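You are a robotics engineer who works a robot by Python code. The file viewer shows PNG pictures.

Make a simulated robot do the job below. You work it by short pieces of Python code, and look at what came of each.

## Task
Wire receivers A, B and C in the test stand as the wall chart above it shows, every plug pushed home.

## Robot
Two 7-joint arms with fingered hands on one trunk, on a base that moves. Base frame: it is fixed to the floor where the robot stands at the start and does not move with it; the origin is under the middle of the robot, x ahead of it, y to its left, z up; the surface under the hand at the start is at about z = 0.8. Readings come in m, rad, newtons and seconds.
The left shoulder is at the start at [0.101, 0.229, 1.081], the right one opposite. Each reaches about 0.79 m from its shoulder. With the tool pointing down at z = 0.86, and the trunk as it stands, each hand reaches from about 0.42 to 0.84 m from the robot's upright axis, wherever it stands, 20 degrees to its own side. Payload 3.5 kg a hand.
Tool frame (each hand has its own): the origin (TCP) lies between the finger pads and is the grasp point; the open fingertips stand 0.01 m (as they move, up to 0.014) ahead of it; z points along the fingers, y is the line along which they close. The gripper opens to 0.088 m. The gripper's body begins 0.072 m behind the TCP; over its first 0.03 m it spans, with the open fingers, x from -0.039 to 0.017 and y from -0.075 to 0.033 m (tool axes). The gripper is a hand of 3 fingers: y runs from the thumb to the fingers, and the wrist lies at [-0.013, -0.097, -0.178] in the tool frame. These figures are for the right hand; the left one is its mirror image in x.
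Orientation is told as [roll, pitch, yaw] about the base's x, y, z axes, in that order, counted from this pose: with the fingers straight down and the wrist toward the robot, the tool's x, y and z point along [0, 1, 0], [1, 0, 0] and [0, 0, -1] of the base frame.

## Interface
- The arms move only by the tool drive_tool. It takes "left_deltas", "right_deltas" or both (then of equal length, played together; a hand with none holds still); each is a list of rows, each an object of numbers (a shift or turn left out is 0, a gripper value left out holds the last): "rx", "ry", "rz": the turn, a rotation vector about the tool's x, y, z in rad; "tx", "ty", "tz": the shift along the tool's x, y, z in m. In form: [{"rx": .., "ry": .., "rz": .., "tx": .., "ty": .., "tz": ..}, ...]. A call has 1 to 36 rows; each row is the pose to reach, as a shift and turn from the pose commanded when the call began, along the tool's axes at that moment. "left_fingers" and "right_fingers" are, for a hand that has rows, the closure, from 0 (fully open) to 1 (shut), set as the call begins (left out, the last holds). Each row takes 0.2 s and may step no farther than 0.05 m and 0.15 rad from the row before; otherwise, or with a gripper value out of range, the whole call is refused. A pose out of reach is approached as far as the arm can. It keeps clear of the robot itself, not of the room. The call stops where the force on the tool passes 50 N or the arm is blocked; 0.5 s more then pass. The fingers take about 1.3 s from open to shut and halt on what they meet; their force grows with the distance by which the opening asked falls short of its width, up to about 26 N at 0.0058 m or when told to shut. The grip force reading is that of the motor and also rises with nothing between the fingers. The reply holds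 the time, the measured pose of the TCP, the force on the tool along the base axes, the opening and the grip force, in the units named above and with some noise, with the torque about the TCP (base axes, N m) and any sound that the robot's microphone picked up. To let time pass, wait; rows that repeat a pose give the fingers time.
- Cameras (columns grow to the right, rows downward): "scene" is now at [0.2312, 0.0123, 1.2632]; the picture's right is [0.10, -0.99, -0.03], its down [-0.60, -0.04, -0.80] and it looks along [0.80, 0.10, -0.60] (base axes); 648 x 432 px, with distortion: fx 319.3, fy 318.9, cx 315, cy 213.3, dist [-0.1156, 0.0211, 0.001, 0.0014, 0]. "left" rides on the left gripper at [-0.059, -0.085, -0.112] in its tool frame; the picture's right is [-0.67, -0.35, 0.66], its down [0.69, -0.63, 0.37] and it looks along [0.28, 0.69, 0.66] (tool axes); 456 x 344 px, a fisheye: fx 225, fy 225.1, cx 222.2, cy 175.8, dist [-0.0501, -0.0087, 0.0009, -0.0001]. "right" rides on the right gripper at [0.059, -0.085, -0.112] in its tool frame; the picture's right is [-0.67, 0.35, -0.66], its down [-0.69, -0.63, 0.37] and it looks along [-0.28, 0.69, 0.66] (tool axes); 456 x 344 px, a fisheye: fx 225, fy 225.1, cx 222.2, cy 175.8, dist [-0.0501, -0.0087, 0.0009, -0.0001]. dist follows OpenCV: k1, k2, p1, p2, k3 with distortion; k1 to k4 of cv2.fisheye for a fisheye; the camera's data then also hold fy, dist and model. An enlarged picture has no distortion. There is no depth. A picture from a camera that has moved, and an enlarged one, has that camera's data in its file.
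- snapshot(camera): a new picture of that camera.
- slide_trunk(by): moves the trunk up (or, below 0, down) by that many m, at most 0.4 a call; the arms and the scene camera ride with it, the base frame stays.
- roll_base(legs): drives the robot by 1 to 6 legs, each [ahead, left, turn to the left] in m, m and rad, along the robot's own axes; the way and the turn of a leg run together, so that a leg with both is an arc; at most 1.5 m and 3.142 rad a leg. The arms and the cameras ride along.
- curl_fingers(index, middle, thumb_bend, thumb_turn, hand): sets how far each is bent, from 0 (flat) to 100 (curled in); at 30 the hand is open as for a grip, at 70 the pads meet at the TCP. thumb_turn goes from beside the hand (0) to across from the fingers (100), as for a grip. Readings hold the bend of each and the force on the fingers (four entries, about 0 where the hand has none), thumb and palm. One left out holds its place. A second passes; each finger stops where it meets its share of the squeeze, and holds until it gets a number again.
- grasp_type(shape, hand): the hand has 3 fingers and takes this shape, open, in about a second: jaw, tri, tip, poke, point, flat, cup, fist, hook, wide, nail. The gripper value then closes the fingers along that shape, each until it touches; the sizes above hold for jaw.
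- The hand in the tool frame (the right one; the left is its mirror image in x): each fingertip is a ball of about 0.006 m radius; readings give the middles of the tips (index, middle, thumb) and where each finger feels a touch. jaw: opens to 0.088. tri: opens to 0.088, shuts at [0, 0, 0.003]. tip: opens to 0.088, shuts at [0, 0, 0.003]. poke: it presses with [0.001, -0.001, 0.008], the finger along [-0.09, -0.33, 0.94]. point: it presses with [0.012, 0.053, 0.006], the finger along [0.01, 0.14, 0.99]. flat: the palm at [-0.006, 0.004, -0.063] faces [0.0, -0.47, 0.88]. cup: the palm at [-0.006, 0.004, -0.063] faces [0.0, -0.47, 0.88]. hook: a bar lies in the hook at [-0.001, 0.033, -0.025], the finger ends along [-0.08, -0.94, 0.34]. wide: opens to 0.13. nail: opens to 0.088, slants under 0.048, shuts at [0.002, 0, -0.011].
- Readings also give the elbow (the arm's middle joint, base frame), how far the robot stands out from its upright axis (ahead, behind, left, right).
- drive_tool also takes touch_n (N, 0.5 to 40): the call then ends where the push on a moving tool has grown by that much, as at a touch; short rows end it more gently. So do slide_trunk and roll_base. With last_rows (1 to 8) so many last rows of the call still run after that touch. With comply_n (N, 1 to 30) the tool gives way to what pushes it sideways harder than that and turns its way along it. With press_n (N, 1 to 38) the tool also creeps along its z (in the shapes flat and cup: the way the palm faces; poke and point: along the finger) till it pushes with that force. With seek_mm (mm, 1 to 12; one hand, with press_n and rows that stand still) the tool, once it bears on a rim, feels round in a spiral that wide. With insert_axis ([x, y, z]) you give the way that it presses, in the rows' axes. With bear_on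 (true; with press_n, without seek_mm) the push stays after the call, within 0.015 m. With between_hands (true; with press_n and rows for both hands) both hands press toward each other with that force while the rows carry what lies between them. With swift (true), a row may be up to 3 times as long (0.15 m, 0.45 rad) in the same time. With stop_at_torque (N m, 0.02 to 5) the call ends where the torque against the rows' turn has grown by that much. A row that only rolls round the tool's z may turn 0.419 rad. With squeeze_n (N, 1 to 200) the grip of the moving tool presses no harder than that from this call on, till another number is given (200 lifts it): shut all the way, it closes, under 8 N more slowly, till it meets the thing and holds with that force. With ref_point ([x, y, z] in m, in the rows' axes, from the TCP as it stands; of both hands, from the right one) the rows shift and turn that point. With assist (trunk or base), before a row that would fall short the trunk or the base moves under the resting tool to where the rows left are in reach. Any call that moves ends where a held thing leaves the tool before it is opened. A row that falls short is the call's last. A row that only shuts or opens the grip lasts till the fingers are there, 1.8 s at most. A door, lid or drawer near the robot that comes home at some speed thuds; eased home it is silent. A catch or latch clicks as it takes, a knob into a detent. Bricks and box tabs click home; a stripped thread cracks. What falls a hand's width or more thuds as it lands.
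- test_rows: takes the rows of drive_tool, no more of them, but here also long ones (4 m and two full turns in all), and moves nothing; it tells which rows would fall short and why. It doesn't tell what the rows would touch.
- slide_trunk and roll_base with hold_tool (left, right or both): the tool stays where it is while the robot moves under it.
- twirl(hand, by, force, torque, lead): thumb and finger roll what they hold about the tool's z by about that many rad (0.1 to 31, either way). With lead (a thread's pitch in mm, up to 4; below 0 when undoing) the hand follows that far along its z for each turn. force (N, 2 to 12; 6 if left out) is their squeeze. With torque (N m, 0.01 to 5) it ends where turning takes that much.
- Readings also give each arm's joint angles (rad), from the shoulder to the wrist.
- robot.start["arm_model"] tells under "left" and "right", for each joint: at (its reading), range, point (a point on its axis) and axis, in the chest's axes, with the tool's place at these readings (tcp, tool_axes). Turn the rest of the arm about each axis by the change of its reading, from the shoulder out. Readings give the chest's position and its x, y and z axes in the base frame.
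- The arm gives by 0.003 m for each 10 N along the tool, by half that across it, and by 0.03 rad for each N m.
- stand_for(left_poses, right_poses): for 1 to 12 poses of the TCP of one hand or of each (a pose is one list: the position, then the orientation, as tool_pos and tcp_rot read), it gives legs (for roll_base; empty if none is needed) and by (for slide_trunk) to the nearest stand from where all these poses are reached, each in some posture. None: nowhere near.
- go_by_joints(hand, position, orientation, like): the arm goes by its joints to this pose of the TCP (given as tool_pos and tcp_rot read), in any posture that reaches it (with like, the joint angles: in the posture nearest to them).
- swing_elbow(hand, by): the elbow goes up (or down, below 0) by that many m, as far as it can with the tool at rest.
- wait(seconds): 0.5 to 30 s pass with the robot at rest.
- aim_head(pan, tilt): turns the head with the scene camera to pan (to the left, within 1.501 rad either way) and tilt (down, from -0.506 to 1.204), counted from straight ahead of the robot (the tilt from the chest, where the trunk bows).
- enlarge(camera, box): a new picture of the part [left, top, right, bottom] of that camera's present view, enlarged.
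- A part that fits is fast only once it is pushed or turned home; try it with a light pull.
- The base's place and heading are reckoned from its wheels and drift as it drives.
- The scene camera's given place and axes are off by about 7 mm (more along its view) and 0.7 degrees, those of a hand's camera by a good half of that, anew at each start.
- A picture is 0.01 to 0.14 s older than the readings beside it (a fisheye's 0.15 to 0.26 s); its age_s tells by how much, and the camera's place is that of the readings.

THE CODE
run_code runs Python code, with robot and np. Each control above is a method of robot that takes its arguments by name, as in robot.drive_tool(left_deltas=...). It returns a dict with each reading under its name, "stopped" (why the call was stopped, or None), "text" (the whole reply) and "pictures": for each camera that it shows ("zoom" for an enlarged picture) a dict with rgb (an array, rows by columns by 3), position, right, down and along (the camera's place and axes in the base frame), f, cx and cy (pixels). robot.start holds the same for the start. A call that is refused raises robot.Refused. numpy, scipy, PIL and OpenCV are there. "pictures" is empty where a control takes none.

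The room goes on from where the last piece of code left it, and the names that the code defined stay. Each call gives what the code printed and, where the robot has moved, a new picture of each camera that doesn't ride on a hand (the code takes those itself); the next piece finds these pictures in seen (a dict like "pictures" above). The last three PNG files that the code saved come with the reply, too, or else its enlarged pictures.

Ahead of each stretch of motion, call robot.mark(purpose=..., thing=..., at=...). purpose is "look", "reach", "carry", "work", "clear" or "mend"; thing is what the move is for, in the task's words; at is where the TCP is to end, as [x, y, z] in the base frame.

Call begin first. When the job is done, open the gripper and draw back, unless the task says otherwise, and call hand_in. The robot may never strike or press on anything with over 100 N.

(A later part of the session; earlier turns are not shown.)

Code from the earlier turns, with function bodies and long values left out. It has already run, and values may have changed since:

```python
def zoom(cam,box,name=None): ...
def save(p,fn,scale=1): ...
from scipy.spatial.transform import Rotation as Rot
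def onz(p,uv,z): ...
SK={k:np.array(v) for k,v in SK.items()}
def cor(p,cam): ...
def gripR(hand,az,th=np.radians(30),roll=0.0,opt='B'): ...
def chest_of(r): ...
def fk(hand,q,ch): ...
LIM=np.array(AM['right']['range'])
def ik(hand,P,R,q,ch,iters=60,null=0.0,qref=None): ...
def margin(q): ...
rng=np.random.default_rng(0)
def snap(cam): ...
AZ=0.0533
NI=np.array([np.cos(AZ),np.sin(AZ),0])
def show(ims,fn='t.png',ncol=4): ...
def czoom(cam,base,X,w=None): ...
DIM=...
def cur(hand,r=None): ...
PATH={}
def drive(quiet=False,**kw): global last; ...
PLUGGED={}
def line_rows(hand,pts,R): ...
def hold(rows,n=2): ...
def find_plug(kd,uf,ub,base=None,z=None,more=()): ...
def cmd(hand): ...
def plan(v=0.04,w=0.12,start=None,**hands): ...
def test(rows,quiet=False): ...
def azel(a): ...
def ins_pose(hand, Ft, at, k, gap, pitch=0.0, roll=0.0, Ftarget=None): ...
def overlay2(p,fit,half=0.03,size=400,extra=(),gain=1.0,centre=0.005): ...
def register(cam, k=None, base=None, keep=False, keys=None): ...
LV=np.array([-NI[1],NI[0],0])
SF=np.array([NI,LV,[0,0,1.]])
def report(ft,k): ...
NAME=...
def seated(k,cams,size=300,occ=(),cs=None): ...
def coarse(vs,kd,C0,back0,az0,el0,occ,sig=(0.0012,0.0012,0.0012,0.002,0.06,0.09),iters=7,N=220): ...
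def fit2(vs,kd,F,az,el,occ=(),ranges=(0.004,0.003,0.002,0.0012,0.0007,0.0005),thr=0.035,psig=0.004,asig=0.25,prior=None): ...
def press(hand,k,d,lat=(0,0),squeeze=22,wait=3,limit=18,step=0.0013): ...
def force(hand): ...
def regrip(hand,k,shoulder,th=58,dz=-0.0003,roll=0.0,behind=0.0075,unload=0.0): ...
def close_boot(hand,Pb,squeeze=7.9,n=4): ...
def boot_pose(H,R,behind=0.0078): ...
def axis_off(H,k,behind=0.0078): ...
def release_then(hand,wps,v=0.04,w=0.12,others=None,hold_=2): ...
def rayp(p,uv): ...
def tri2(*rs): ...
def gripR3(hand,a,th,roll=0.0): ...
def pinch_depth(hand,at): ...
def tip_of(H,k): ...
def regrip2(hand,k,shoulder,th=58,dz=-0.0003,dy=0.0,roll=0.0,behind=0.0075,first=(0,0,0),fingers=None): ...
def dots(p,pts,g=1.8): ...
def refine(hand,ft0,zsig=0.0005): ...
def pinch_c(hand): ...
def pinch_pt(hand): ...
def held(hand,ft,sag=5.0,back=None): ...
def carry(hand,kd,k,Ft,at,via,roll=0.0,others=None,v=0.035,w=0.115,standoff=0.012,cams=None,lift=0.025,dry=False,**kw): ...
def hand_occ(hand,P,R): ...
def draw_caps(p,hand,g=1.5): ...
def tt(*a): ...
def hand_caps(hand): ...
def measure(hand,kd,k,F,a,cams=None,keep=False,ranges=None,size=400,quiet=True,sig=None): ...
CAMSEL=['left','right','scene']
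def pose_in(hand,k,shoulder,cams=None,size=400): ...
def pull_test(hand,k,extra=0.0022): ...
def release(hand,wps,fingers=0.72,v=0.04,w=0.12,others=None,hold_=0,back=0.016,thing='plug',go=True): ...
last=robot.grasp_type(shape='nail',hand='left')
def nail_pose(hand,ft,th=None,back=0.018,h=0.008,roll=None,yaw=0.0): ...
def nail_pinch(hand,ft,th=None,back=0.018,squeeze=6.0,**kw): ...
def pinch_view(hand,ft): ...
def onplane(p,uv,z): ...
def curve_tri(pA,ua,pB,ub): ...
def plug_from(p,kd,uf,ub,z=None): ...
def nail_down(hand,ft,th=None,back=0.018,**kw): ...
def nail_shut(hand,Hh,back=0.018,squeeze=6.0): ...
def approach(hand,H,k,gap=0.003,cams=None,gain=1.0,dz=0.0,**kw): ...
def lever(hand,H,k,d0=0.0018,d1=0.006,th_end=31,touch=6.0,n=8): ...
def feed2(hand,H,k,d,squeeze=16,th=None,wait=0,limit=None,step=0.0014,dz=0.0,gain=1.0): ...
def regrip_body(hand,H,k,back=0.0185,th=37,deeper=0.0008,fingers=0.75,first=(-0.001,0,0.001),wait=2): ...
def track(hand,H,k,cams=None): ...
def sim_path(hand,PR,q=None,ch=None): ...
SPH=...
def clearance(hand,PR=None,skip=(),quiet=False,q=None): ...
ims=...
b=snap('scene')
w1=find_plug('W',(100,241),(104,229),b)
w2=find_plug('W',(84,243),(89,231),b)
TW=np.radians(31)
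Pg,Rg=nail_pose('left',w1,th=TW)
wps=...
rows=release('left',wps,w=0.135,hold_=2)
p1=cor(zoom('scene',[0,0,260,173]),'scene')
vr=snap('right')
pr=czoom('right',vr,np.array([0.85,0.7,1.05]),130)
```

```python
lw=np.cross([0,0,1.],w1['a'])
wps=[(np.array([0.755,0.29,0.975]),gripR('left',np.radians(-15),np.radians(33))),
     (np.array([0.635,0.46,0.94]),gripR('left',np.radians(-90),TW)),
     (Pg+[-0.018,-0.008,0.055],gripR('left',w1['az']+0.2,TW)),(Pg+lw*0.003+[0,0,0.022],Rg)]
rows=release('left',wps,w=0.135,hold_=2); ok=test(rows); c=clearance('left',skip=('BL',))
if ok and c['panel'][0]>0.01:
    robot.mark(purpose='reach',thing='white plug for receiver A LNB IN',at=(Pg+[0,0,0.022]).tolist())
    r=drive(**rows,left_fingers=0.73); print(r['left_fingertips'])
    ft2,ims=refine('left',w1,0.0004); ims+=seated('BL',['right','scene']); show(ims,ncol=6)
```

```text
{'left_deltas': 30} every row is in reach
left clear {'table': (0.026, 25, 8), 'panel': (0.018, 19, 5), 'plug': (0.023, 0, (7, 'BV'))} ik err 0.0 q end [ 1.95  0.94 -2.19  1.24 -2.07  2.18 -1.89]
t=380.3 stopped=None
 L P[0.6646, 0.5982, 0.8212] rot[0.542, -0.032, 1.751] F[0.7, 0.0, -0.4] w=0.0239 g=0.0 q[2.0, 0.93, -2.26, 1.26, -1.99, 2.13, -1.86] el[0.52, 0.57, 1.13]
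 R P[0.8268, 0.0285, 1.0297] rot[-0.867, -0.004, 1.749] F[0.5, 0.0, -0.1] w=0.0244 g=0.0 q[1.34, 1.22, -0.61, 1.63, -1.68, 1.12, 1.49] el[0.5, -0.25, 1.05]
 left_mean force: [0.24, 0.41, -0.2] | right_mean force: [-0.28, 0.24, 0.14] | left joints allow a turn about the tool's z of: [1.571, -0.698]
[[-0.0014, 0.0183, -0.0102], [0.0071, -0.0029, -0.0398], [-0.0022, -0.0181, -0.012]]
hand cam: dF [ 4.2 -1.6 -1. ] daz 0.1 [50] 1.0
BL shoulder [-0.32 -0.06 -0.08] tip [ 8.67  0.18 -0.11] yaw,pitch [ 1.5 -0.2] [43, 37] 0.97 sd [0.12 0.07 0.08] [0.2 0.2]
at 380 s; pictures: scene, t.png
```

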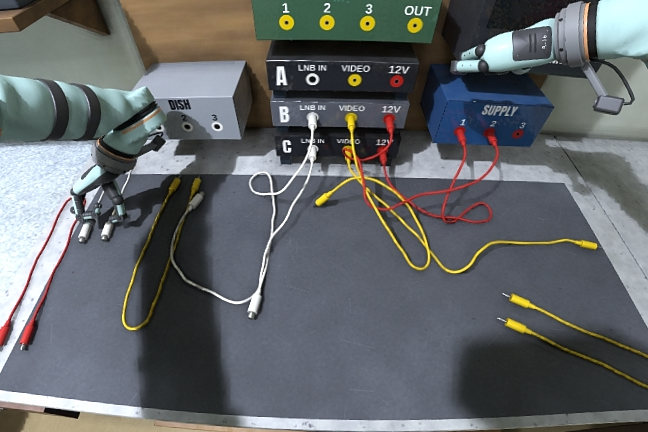

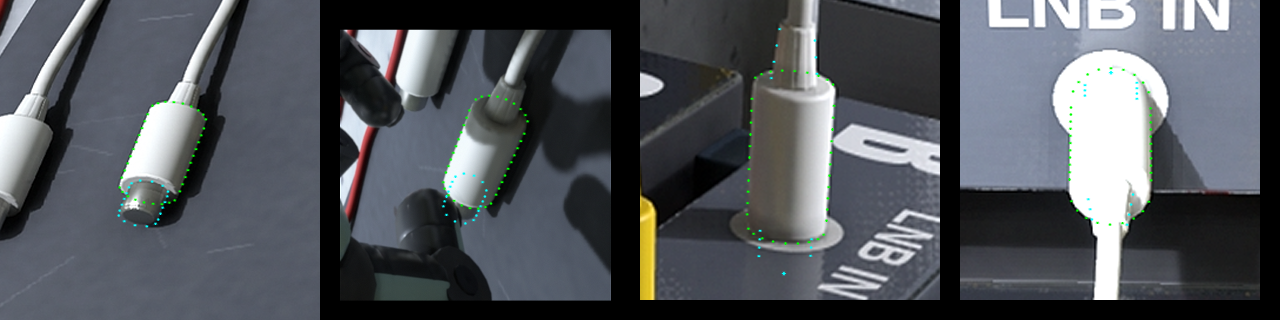

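```python
def do_pick(hand,ft2,th=None,back=0.018,side=0.0,squeeze=7,sag=4):
    l_=np.cross([0,0,1.],ft2['a']); Hh=nail_down(hand,dict(ft2,F=ft2['F']+l_*side),th=th,back=back)
    if Hh is None: return None,None,[]
    ims=[Hh['im']]
    if Hh['ez']<0.003 and abs(Hh['back']-back)<0.005 and abs(Hh['lat'])<0.0055 and sum(Hh['n'])>25:
        r=nail_shut(hand,Hh,back=back,squeeze=squeeze); Ft,at=held(hand,Hh,sag=sag); ims.append(pinch_view(hand,Hh)); return Ft,at,ims
    return None,None,ims
Ft,at,ims=do_pick('left',ft2,th=TW,side=0.002); show(ims)
```

```text
down touch z err 0.7 [0.0, 0.0, 0.0, 0.0, 0.7, 0.1] [None, None, [-0.0057, -0.0151, -0.0056]]
plug: back 18.5 left -4.0 daz 0.3 [56] 0.91 ez 0.7
shut None [-0.3  4.2 -0.2] [[-0.003, 0.009, -0.0102], [0.0068, -0.0021, -0.0441], [-0.0026, -0.0138, -0.0121]] [3.1, 0.0, 0.1, 0.1, 3.4, 0.0] [[-0.0033, 0.0057, -0.0098], None, [-0.0045, -0.0092, -0.0091]] centre z 0.8067
pinch 20.7 mm behind the shoulder, tilt 27
at 384 s; pictures: scene, t.png
```

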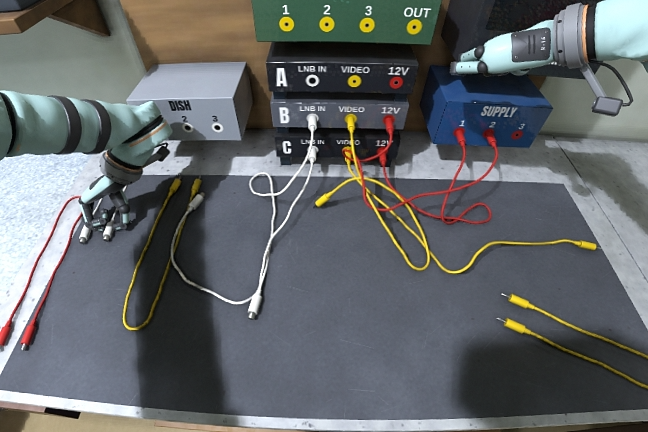

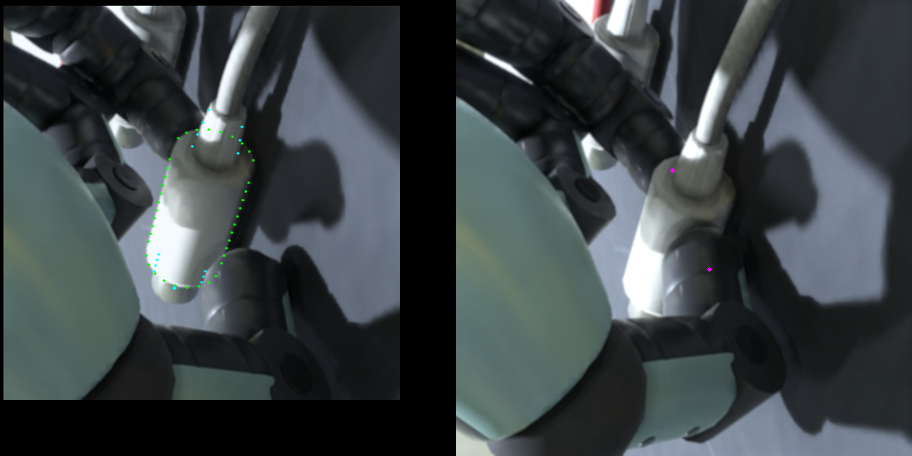

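```python
via=[(np.array([0.632,0.555,0.875]),gripR('left',np.radians(-138),TW)),(np.array([0.65,0.43,0.945]),gripR('left',np.radians(-75),TW)),(np.array([0.75,0.285,0.985]),gripR('left',np.radians(-18),np.radians(29)))]
def go_carry(hand,kd,k,Ft,at,via,minp=0.004,**kw):
    carry(hand,kd,k,Ft,at,via,dry=True,**kw); c=clearance(hand)
    for h in (kw.get('others') or {}): clearance(h)
    if c['panel'][0]>minp and c['plug'][0]>0.003:
        H=carry(hand,kd,k,Ft,at,via,**kw)
        if H: show(H['ims'])
        return H
H=go_carry('left','W','AL',Ft,at,via,lift=0.022,w=0.125)
```

```text
{'left_deltas': 30} every row is in reach
left clear {'table': (0.016, 0, 8), 'panel': (0.019, 0, 6), 'plug': (0.067, 27, (8, 'BL'))} ik err 0.0 q end [ 2.09  0.86 -1.65  1.37 -1.23  0.79  2.01]
t=390.8 stopped=None
 L P[0.8146, 0.2498, 0.9821] rot[0.473, -0.001, -1.519] F[-0.5, 0.1, -1.1] w=0.0072 g=2.8 q[2.18, 0.85, -1.79, 1.39, -1.06, 0.71, 1.98] el[0.52, 0.53, 1.19]
 R P[0.8266, 0.0283, 1.03] rot[-0.867, -0.004, 1.749] F[0.9, 0.1, 0.0] w=0.0244 g=0.1 q[1.33, 1.21, -0.61, 1.63, -1.68, 1.12, 1.49] el[0.5, -0.25, 1.05]
 left_mean force: [0.24, 0.57, -0.2] | left_touch: [[-0.0031, 0.0047, -0.0094], -, [-0.0036, -0.009, -0.0105]] | right_mean force: [-0.06, -0.06, 0.04] | left joints allow a turn about the tool's z of: [1.222, -0.175]
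[[-0.0034, 0.0086, -0.0087], [0.0075, -0.003, -0.046], [-0.002, -0.0122, -0.0109]] [3.6, 0.1, 0.0, 0.0, 3.6, 0.1]
shoulder [-23.79  -2.03   2.89] tip [-14.96  -2.39   4.57] yaw,pitch [-2.3 10.7] [10, 25, 35] 0.8 sd [0.08 0.05 0.06] [0.2 0.2]
depth angles [-11.0, 15.0]
at 392 s; pictures: scene, t.png
```

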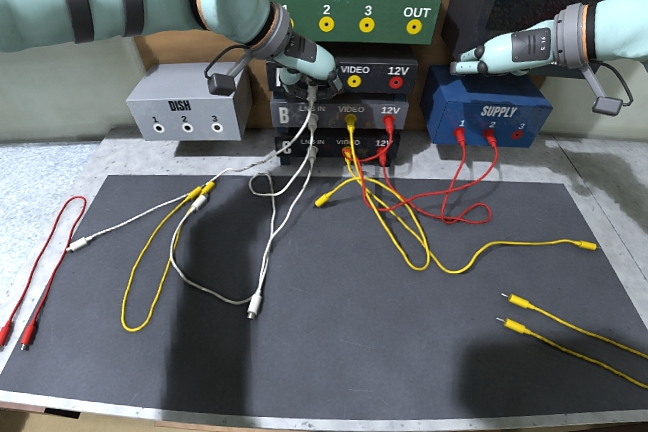

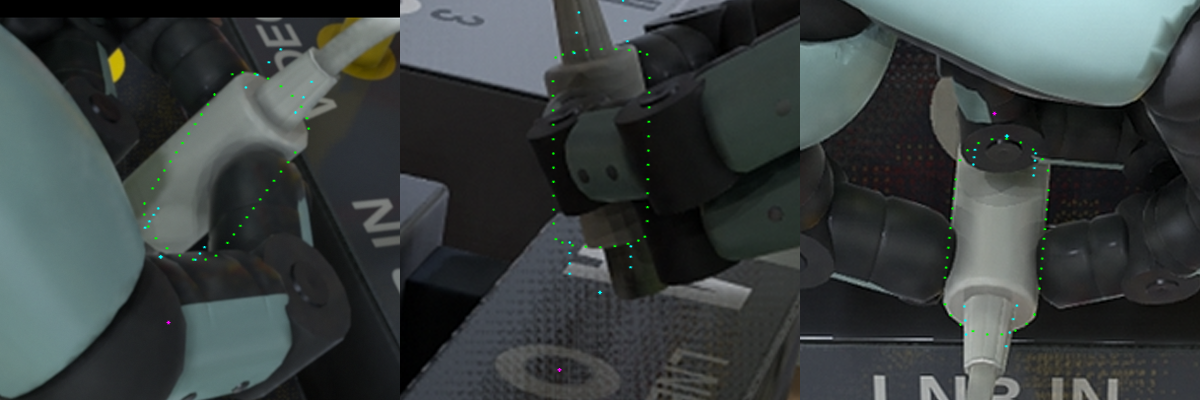

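```python
def measure_wide(hand,kd,k,back,pitches=(0,12,24),cams=None,yaw=0.0):
    cams=cams or CAMSEL; cs=[register(c,k) for c in cams]; C=pinch_pt(hand); P,R=cur(hand); occ=hand_occ(hand,P,R)
    vs=[c(C+NI*back,45 if n==hand else None) for c,n in zip(cs,cams)]; best=None
    for ph in pitches:
        F,a=coarse(vs,kd,C,back,AZ+yaw,np.radians(ph),occ,sig=(0.001,0.001,0.001,0.002,0.05,0.08),iters=6,N=160)
        H=fit2(vs,kd,F,*azel(a),occ=occ,ranges=(0.0012,0.0008,0.0005)); sc=sum(H['n'])*H['inl']**2
        if best is None or sc>best[0]: best=(sc,H)
    H=best[1]; report(H,k); H['ims']=[overlay2(v,H,size=400,extra=[SK[k]],gain=1.0 if kd=='W' else 1.3) for v in vs]; H['vs']=vs
    print('  back %.1f depth angles'%((H['F']-C)@H['a']*1e3),pinch_depth(hand,R.T@H['a'])); return H
def carry(hand,kd,k,Ft,at,via,roll=0.0,others=None,v=0.035,w=0.115,standoff=0.012,cams=None,lift=0.025,dry=False,**kw):
    P0,R0=cmd(hand)
    Pi,Ri=ins_pose(hand,Ft,at,k,DIM[kd]['Lp']+standoff,roll=roll)
    wps=([(P0+[0,0,lift],R0)] if lift else [])+list(via)+[(Pi-NI*0.018+[0,0,0.002],Ri),(Pi,Ri)]
    rows=hold(plan(v=v,w=w,**{hand:wps},**(others or {})),2)
    if not test(rows,quiet=not dry) or dry: return None
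    robot.mark(purpose='carry',thing='%s plug for %s'%({'Y':'yellow','R':'red','W':'white'}[kd],NAME[k]),at=Pi.tolist())
    r=drive(**rows,**kw); print(r[hand+'_fingertips'],r[hand+'_finger forces'])
    if r['stopped']: return None
    return measure_wide(hand,kd,k,(Ft-pinch_c(hand))@at,cams=cams)
H=measure_wide('left','W','AL',0.019); show(H['ims'])
```

```text
shoulder [-25.36  -2.52   7.81] tip [-17.26  -3.05  11.7 ] yaw,pitch [-3.7 25.6] [33, 32, 42] 0.97 sd [0.06 0.04 0.06] [0.2 0.2]
  back 18.9 depth angles [-10.0, 8.0]
at 392 s; pictures: t.png
```

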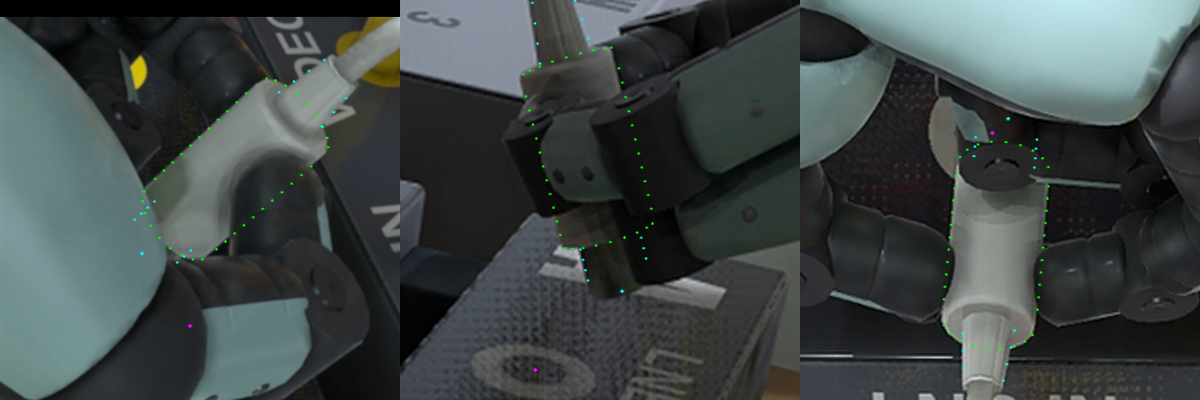

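```python
H=approach('left',H,'AL',gap=0.005,gain=0.27,dz=-0.0008,left_fingers=1.0,squeeze_n=13)
print(last['left_fingertips'],last['left_grip_force'],np.degrees(np.arcsin(cur('left')[1][:,2]@NI))); show(H['ims'])
```

```text
approach err [ 1.5  1.8 -1.5] None [ 2.12  0.78 -1.75  1.21 -1.    0.88  1.85] [6.2, 0.0, 0.0, 0.0, 6.3, 0.0]
shoulder [-13.17   1.52  -4.96] tip [-4.72  1.22 -1.88] yaw,pitch [-2. 20.] [38, 33, 40] 0.86 sd [0.06 0.03 0.05] [0.1 0.1]
  back 18.6 depth angles [4.0, 6.0]
[[-0.0034, 0.008, -0.0106], [0.0073, -0.0019, -0.0486], [-0.0031, -0.0138, -0.0111]] 5.7 20.453640707178206
at 393 s; pictures: scene, t.png
```

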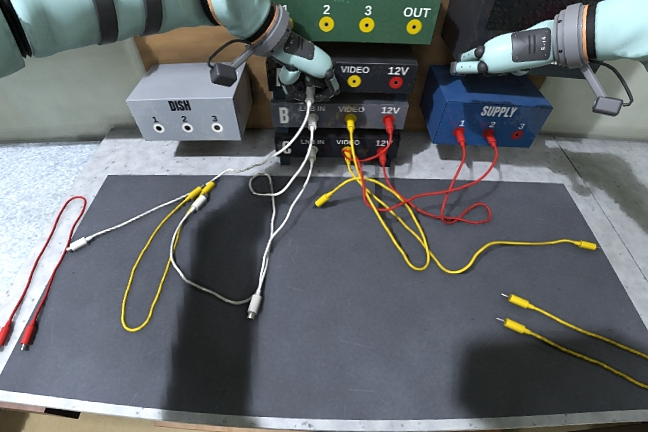

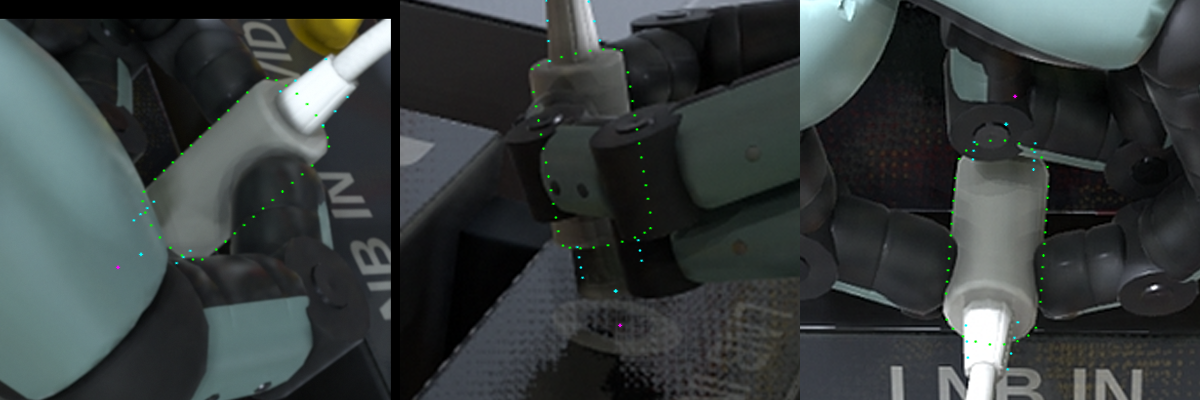

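```python
def to_mouth(hand,H,k,depth=0.0015,dz=0.0,touch=3.0):
    t=tip_of(H,k)/1e3; P0,R0=cur(hand); lat=SF.T@np.array([0,-t[1],-t[2]+dz]); d=depth-t[0]
    pre=max(0,-t[0]-0.003); n=max(2,int(np.ceil((d-pre)/0.0014)))
    pts=[P0+lat*0.6+NI*pre*0.5,P0+lat+NI*pre]+[P0+lat+NI*(pre+(d-pre)*(i+1)/n) for i in range(n)]
    robot.mark(purpose='work',thing='plug into '+NAME[k],at=pts[-1].tolist())
    r=drive(quiet=True,**{hand+'_deltas':line_rows(hand,pts+[pts[-1]]*2,R0)},touch_n=touch)
    d=cur(hand)[0]-P0; print('mouth moved',np.round(SF@d*1e3,1),'of',np.round(SF@(pts[-1]-P0)*1e3,1),r['stopped'] and 'TOUCH',np.round(force(hand),1),r[hand+'_finger forces'])
    H=measure(hand,H['kd'],k,H['F']+d,H['a'],sig=(0.001,0.001,0.001,0.001,0.04,0.07))
    print('  back %.1f depth angles'%((H['F']-pinch_pt(hand))@H['a']*1e3),pinch_depth(hand,cur(hand)[1].T@H['a'])); return H
H=to_mouth('left',H,'AL',depth=0.0018); show(H['ims'])
```

```text
mouth moved [ 4.7 -3.2  4.3] of [ 6.5 -1.2  1.9] None [-1.5  0.3 -0.7] [6.4, 0.0, 0.0, 0.1, 6.4, 0.0]
shoulder [-7.89  0.24 -2.86] tip [0.63 0.09 0.05] yaw,pitch [-1.  18.9] [37, 36, 33] 0.96 sd [0.06 0.04 0.06] [0.1 0.2]
  back 18.4 depth angles [5.0, 5.0]
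at 395 s; pictures: scene, t.png
```

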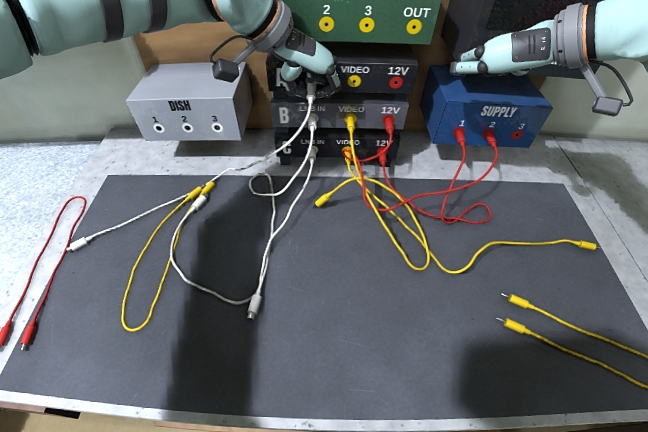

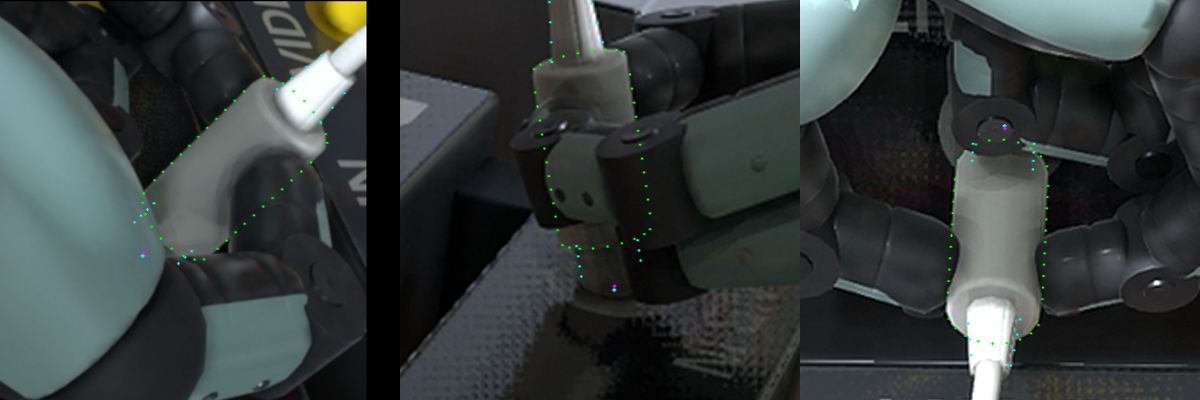

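```python
H=lever('left',H,'AL',d0=0.0016,d1=0.0045,th_end=27,n=7)
d=pinch_pt('left')-H['F']; print('back',-d@H['a']*1e3,'above',d@np.cross(H['a'],LV)*1e3,pinch_depth('left',cur('left')[1].T@H['a']),last['left_fingertips'],last.get('left_touch')); show(H['ims'])
```

```text
lever err [-0.5 -0.5 -1.9] None [-5.3 -0.4 -4.1] [13.9, 0.0, 0.1, 0.0, 12.9, 0.0] tilt 27
shoulder [-5.85 -0.02 -0.06] tip [3.15 0.06 0.3 ] yaw,pitch [0.5 2.3] [32, 36, 24] 0.96 sd [0.06 0.06 0.04] [0.2 0.1]
back 18.267033703372828 above 1.4221425864432158 [32.0, 6.0] [[-0.0034, 0.008, -0.0106], [0.0073, -0.0019, -0.0486], [-0.003, -0.0125, -0.0116]] [[-0.0023, 0.0052, -0.0082], None, [-0.0029, -0.0087, -0.0111]]
at 397 s; pictures: scene, t.png
```

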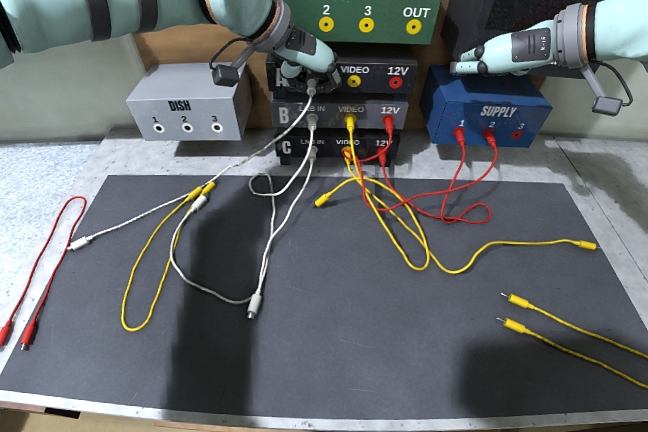

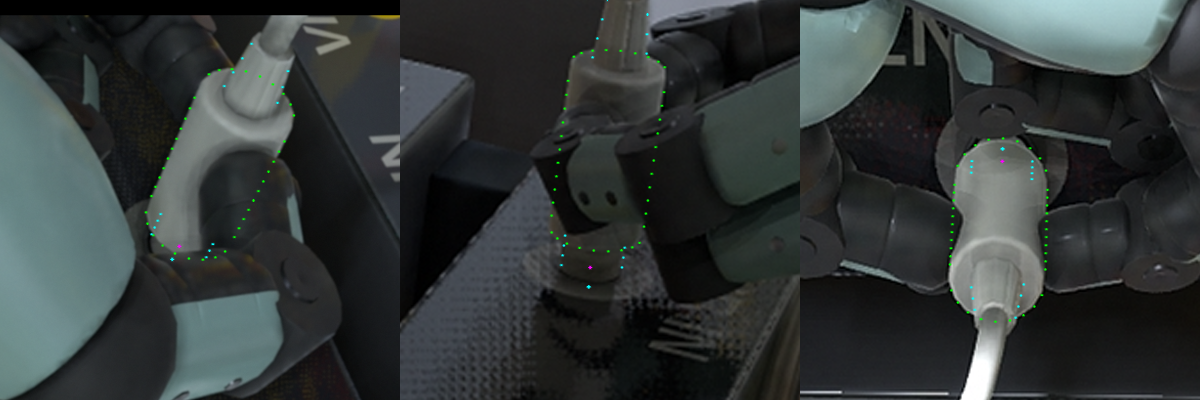

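```python
H=feed2('left',H,'AL',0.0035,squeeze=18,wait=0,dz=-0.0014); print(last.get('left_touch'),last['left_fingertips'])
d=pinch_pt('left')-H['F']; print('above',d@np.cross(H['a'],LV)*1e3); show(H['ims'])
```

```text
feed: lat [0.2 0.8] moved [ 1.7  0.6 -1.6] None F [-9.6 -2.  -3.6] [19.4, 0.0, 0.1, 0.0, 17.0, 0.0]  None
shoulder [-3.85 -0.11 -0.28] tip [ 5.15  0.01 -0.04] yaw,pitch [0.7 1.5] [27, 37, 31] 0.91 sd [0.07 0.04 0.04] [0.2 0.1]
  pinch 18.6 behind shoulder; depth angles [29.0, 5.0]
[[-0.0018, 0.0051, -0.0081], None, [-0.0028, -0.0085, -0.0108]] [[-0.0034, 0.008, -0.0106], [0.0073, -0.0019, -0.0486], [-0.0044, -0.0128, -0.012]]
above -0.22199700403609282
at 398 s; pictures: scene, t.png
```

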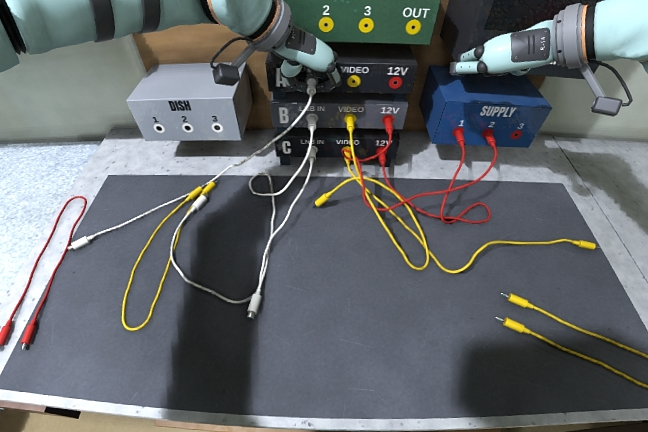

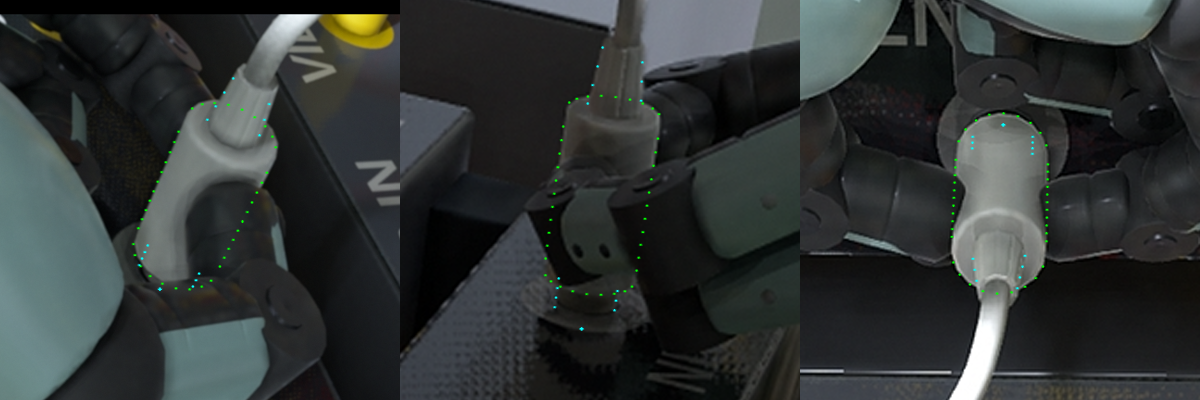

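```python
def finish(hand,H,k,name,d=0.0068,dz=-0.0004):
    H=feed2(hand,H,k,d,squeeze=24,wait=0,limit=13,dz=dz); ims=H['ims']
    if H['snap'] and (H['F']-SK[k])@NI>-0.0008:
        pull_test(hand,k,extra=0.0018); H=pose_in(hand,k,-0.0005); H['snap']=True; ims=ims+H['ims']; PLUGGED[k]=name
    show(ims,ncol=3); return H
H=finish('left',H,'AL','W1a')
p1=zoom('scene',[280,140,460,280]); save(p1,'a.png',1.6)
```

```text
feed: lat [0.3 0.8] moved [ 7.1 -0.7  1.4] None F [-14.7  -2.9  -5.2] [26.8, 0.0, 0.1, 0.1, 23.4, 0.1] SNAP snap
shoulder [ 0.54  0.04 -0.16] tip [ 9.54  0.22 -0.15] yaw,pitch [1.1 0.1] [32, 35, 25] 0.9 sd [0.07 0.07 0.06] [0.2 0.2]
  pinch 15.9 behind shoulder; depth angles [34.0, 26.0]
pull: pre 3.2 cmd 6.7 moved [-1.7 -0.3  0. ] F [-0.3  0.9 -3.3] [21.8, 0.1, 0.1, 0.1, 24.1, 0.1] None
shoulder [ 0.12 -0.02  0.09] tip [9.11 0.25 0.24] yaw,pitch [1.7 1. ] [34, 33, 27] 0.94 sd [0.06 0.05 0.06] [0.2 0.2]
  pinch 16.4 behind shoulder; depth angles [23.0, 18.0]
at 401 s; pictures: scene, t.png, a.png
```

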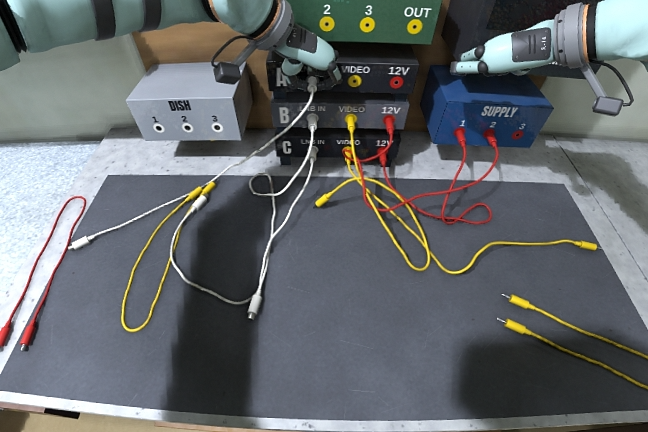

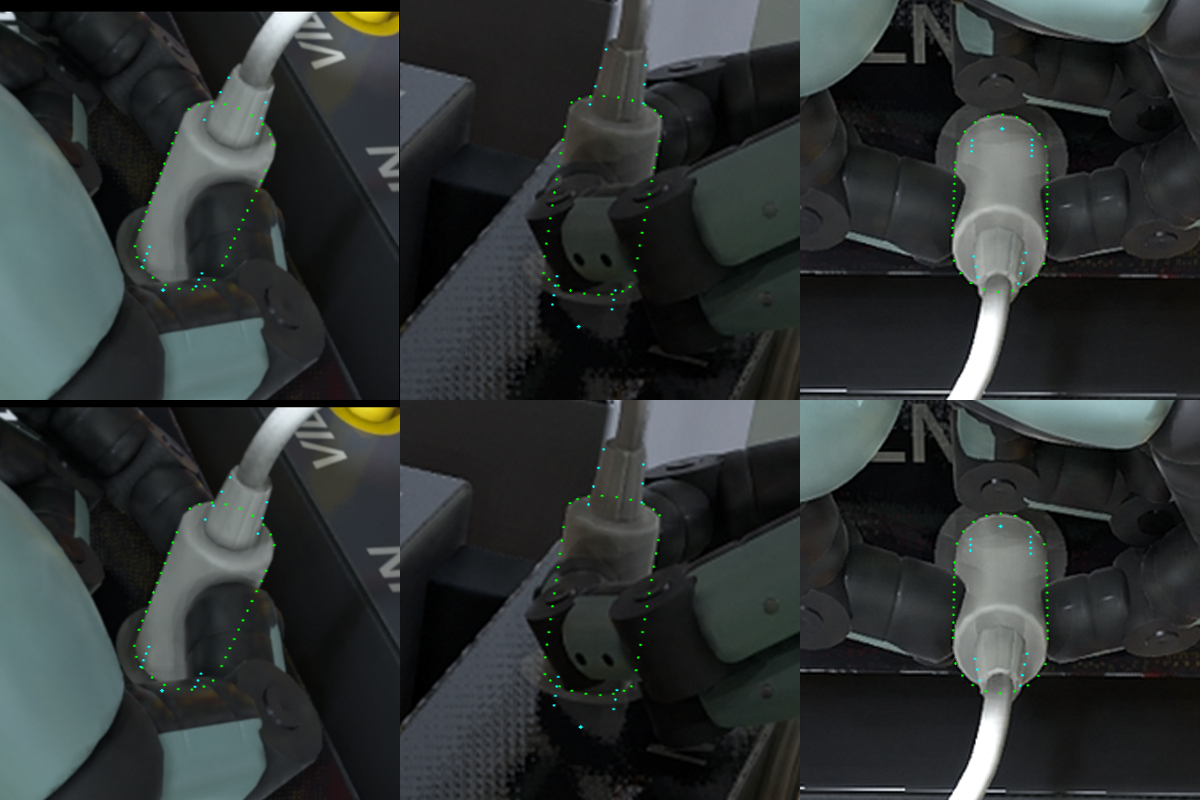

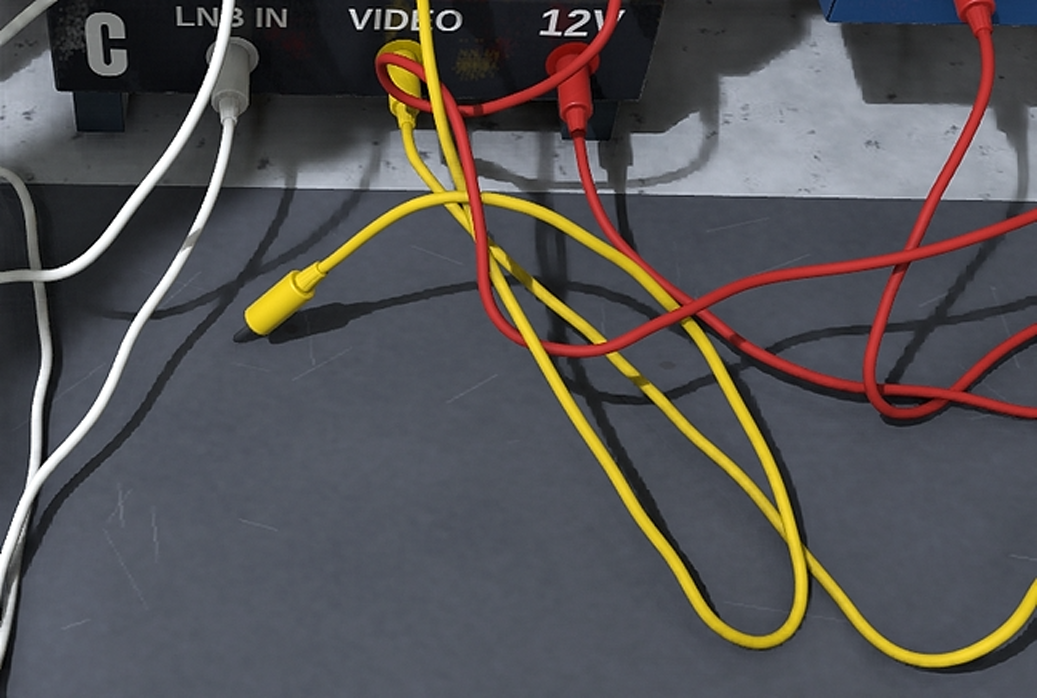

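```python
b=snap('scene'); X0=onz(cor(b,'scene'),(321,201),0.815); print(X0)
cs={c:register(c,'CV') for c in ('scene','right','left')}
vs={'scene':cs['scene'](X0,100),'right':cs['right'](X0,60),'left':cs['left'](X0,110)}
show([dots(v_,[X0],1.3) for v_ in vs.values()])
```

```text
[0.7551 0.2322 0.815 ]
at 401 s; pictures: t.png
```

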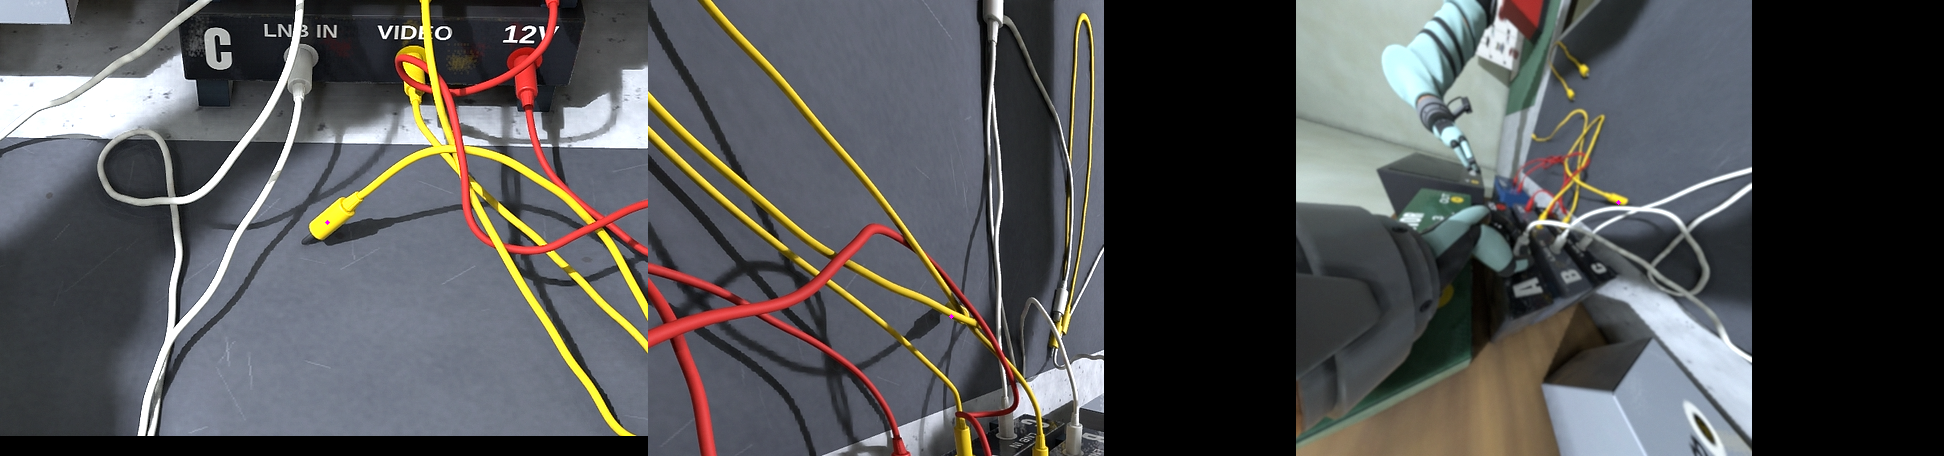

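```python
tipw=onplane(vs['scene'],(303,243),0.802); v2=[cs['scene'](X0),cs['left'](X0)]
best=None
for el in (-15,-25,-35):
    B=None
    o,d=rayp(vs['scene'],(346,206)); 
    # rear centre on that ray, 39 mm from the tip
    ss=np.linspace(0.3,0.8,2000); Q=o+ss[:,None]*d; ok=(Q[:,2]>0.806); i=np.argmin(np.abs(np.linalg.norm(Q-tipw,axis=1)-0.0392)+10*~ok); B=Q[i]
a=(tipw-B)/np.linalg.norm(tipw-B); print(tipw,B,np.degrees(azel(a)))
F,a=coarse(v2,'Y',tipw,-0.0137,*azel(a),[],sig=(0.002,0.002,0.0008,0.0005,0.15,0.15))
HY=fit2(v2,'Y',F,*azel(a),ranges=(0.0015,0.001,0.0006)); print(HY['F'],np.degrees([HY['az'],HY['el']]),HY['n'],HY['inl'])
show([overlay2(v_,HY,size=450,centre=0.012) for v_ in v2])
print(np.round(curve_tri(vs['scene'],[(298,30),(270,110),(230,175),(185,202),(130,197)],vs['left'],[(1563-1296,245),(1575-1296,222),(1600-1296,211),(1650-1296,212),(1685-1296,232),(1705-1296,265),(1695-1296,288)]),3))
```

```text
[0.7495 0.2453 0.802 ] [0.751  0.2222 0.8336] [ 93.7305 -53.8132]
[0.7507 0.2376 0.8121] [ 94.5    -52.6325] [73, 76] 1.0
[[0.792 0.251 0.917 0.   ]
 [0.762 0.263 0.89  0.   ]
 [0.745 0.282 0.859 0.   ]
 [0.745 0.308 0.835 0.   ]
 [0.761 0.343 0.818 0.   ]]
at 401 s; pictures: t.png
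```

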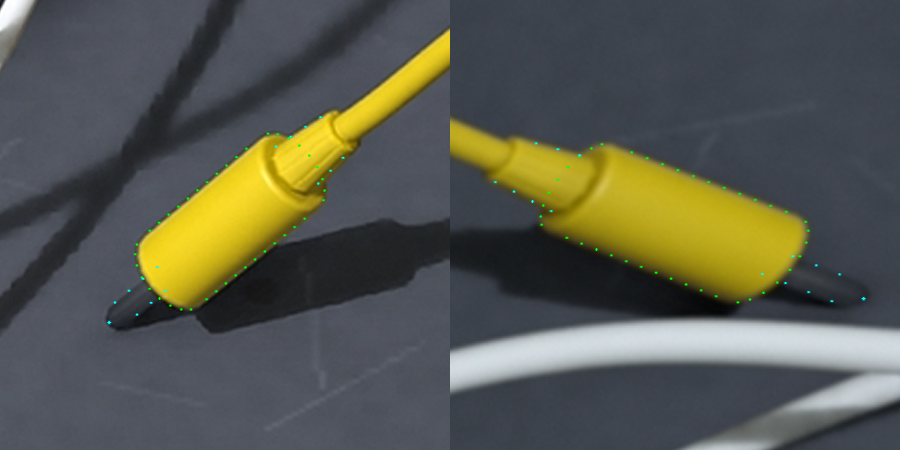

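```python
def air_pose(hand,Hq,th,roll,back=0.018,deeper=0.0003):
    s=1 if hand=='right' else -1; R=gripR3(hand,Hq['a'],np.radians(th),np.radians(roll)); C=Hq['F']-Hq['a']*back
    return C-R@np.array([0.0022*s,-0.0005,-0.011-deeper]),R
CORDS=np.array([[0.792,0.251,0.917],[0.777,0.257,0.905],[0.762,0.263,0.89],[0.752,0.272,0.875],[0.745,0.282,0.859],[0.79,0.255,0.98],[0.77,0.265,0.96],[0.76,0.28,0.93],[0.79,0.255,0.843],[0.76,0.262,0.825],[0.77,0.2,0.89],[0.75,0.185,0.865]])
def cordclear(hand,PR,pts=None):
    pts=CORDS if pts is None else pts; m=np.array([1 if hand=='right' else -1,1,1.]); best=(9,)
    for i,(P,R) in enumerate(zip(*PR)):
        for j,(c,r) in enumerate(SPH):
            d=np.linalg.norm(pts-(P+R@(m*np.array(c))),axis=1)-r
            if d.min()<best[0]: best=(round(float(d.min()),3),i,j,int(d.argmin()))
    return best
for roll in (0,-20,-30,-40):
    Pg,Rg=air_pose('left',HY,42,roll); print(roll,np.round(Rg[:,2],2),np.round(Rg[:,1],2),cordclear('left',([Pg,Pg-Rg[:,2]*0.025],[Rg,Rg])))
Pg,Rg=air_pose('left',HY,42,-32); Pp=Pg-Rg[:,2]*0.024
wps=[(np.array([0.74,0.245,1.0]),gripR('left',np.radians(15),np.radians(35))),(np.array([0.685,0.235,0.92]),Rot.from_rotvec([0,0,-0.5]).as_matrix()@Rg),(Pp-Rg[:,2]*0.015+[-0.012,0,0],Rg),(Pp,Rg)]
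rows=release('left',wps,w=0.125,hold_=2); print(robot.test_rows(**rows)['text'][:700]); clearance('left',skip=('AL',)); print(cordclear('left',[x[4:] for x in PATH['left']])); print(np.round(sim_path('left',PATH['left'])[::2],2))
```

```text
0 [ 0.01 -0.18 -0.98] [1.   0.08 0.  ] (-0.001, 0, 0, 2)
-20 [ 0.27 -0.13 -0.96] [0.92 0.34 0.21] (-0.002, 1, 1, 2)
-30 [ 0.38 -0.08 -0.92] [0.83 0.46 0.3 ] (0.001, 1, 1, 2)
-40 [ 0.48 -0.01 -0.88] [0.72 0.57 0.39] (0.008, 0, 1, 3)
every row is in reach
left fingertips at the last pose, as now bent (base frame): [[0.751, 0.232, 0.849], [0.722, 0.238, 0.88], [0.733, 0.222, 0.846]]
left clear {'table': (0.034, 21, 8), 'panel': (0.017, 0, 7), 'plug': (0.038, 21, (7, 'CL'))} ik err 48.7 q end [ 1.41  0.47 -1.19  1.79  1.03 -2.25  2.74]
(0.002, 17, 1, 2)
[[ 2.16  0.81 -1.76  1.26 -1.05  0.79  1.9   0.    0.53  0.52  1.19]
 [ 2.49  0.89 -2.1   1.74 -1.35  0.4   2.67  0.    0.48  0.53  1.26]
 [ 2.81  0.68 -2.51  1.85 -0.94  0.04  2.88 34.27  0.44  0.45  1.32]
 [ 2.83  0.69 -2.46  2.07  0.56 -0.41  1.87  0.01  0.43  0.45  1.33]
 [ 2.71  0.81 -2.31  2.12  0.75 -0.6   1.9   0.03  0.45  0.49  1.31]
 [ 2.56  0.9  -2.17  2.17  0.81 -0.76  2.05  0.01  0.47  0.52  1.28]
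 [ 2.42  0.94 -2.05  2.21  0.84 -0.93  2.27  0.01  0.49  0.54  1.25]
 [ 2.29  0.91 -1.96  2.24  0.89 -1.16  2.55  0.01  0.51  0.54  1.22]
 [ 2.19  0.79 -1.88  2.2   1.09 -1.52  2.82  0.06  0.53  0.51  1.19]
 [ 1.81  0.67 -1.51  2.07  1.29 -2.09  2.94  0.1   0.56  0.51  1.08]
 [ 1.43  0.49 -1.21  1.84  1.1  -2.31  2.8   0.06  0.55  0.49  0.96]]
at 401 s; pictures: scene
```

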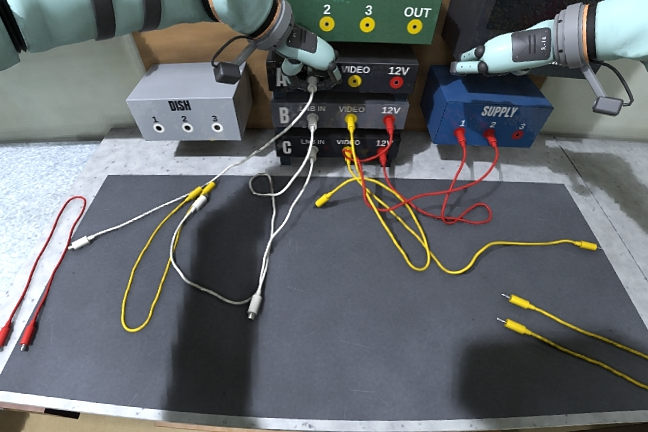

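```python
ch=chest_of(last); q0=np.array(last['left_joint angles'])
def best_q(hand,P,R,qref,ch=None,wq=0.15):
    ch=ch or chest_of(last); c=[]
    for i in range(12):
        q,e,Jp=ik(hand,P,R,np.clip(np.array(qref)+rng.normal(0,0.25,7)*(i>0),LIM[:,0],LIM[:,1]),ch,50,null=0.004)
        if e<1e-3 and Jp[3][2]>0.92: c.append((min(margin(q),0.45)-wq*np.abs(q-qref).max(),q,Jp[3]))
    c.sort(key=lambda t:-t[0]); return c[0][1:] if c else None
for roll in (0,-15,-25):
    Pg,Rg=air_pose('left',HY,42,roll); o=best_q('left',Pg,Rg,np.array([2.1,0.4,-1.9,1.7,1.3,-1.5,2.3])); print(roll,o and np.round(np.r_[o[0],o[1]],2))
Pg,Rg=air_pose('left',HY,42,-18); Pp=Pg-Rg[:,2]*0.024; P2_=Pp-Rg[:,2]*0.02+[-0.035,-0.004,0]
Pa,Ra=np.array([0.755,0.25,0.995]),gripR('left',np.radians(3),np.radians(33))
qa,e,_=ik('left',Pa,Ra,q0,ch,40,null=0.002); qb=best_q('left',P2_,Rg,np.array([2.2,0.5,-1.9,1.9,1.3,-1.5,2.3]))[0]; print(qa,qb)
mid=[]
for f in (0.2,0.4,0.6,0.8):
    p,R,_,_=fk('left',qa+(qb-qa)*f,ch); mid.append((p,R)); print(f,np.round(p,3),np.round(R[:,2],2),np.round(R[:,1],2))
```

```text
0 [ 1.84  0.7  -1.66  1.7   1.24 -1.21  2.12  0.56  0.52  1.09]
-15 [ 1.78  0.63 -1.62  1.76  1.13 -1.55  2.52  0.56  0.5   1.07]
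-25 [ 1.37  0.49 -1.16  1.75  0.93 -2.03  2.5   0.54  0.5   0.94]
[ 2.3832  0.9716 -1.986   1.7645 -1.2536  0.4277  2.3929] [ 1.4203  0.5805 -1.1112  1.9708  1.1989 -2.1778  2.5548]
0.2 [0.728 0.139 1.014] [ 0.45 -0.45 -0.77] [ 0.09 -0.84  0.54]
0.4 [0.742 0.105 1.039] [ 0.48 -0.66 -0.58] [ 0.37 -0.45  0.81]
0.6 [0.771 0.132 1.011] [ 0.58 -0.59 -0.56] [ 0.68 -0.04  0.74]
0.8 [0.764 0.182 0.933] [ 0.53 -0.37 -0.76] [0.85 0.23 0.47]
at 401 s; pictures: none, as the robot has not moved
```

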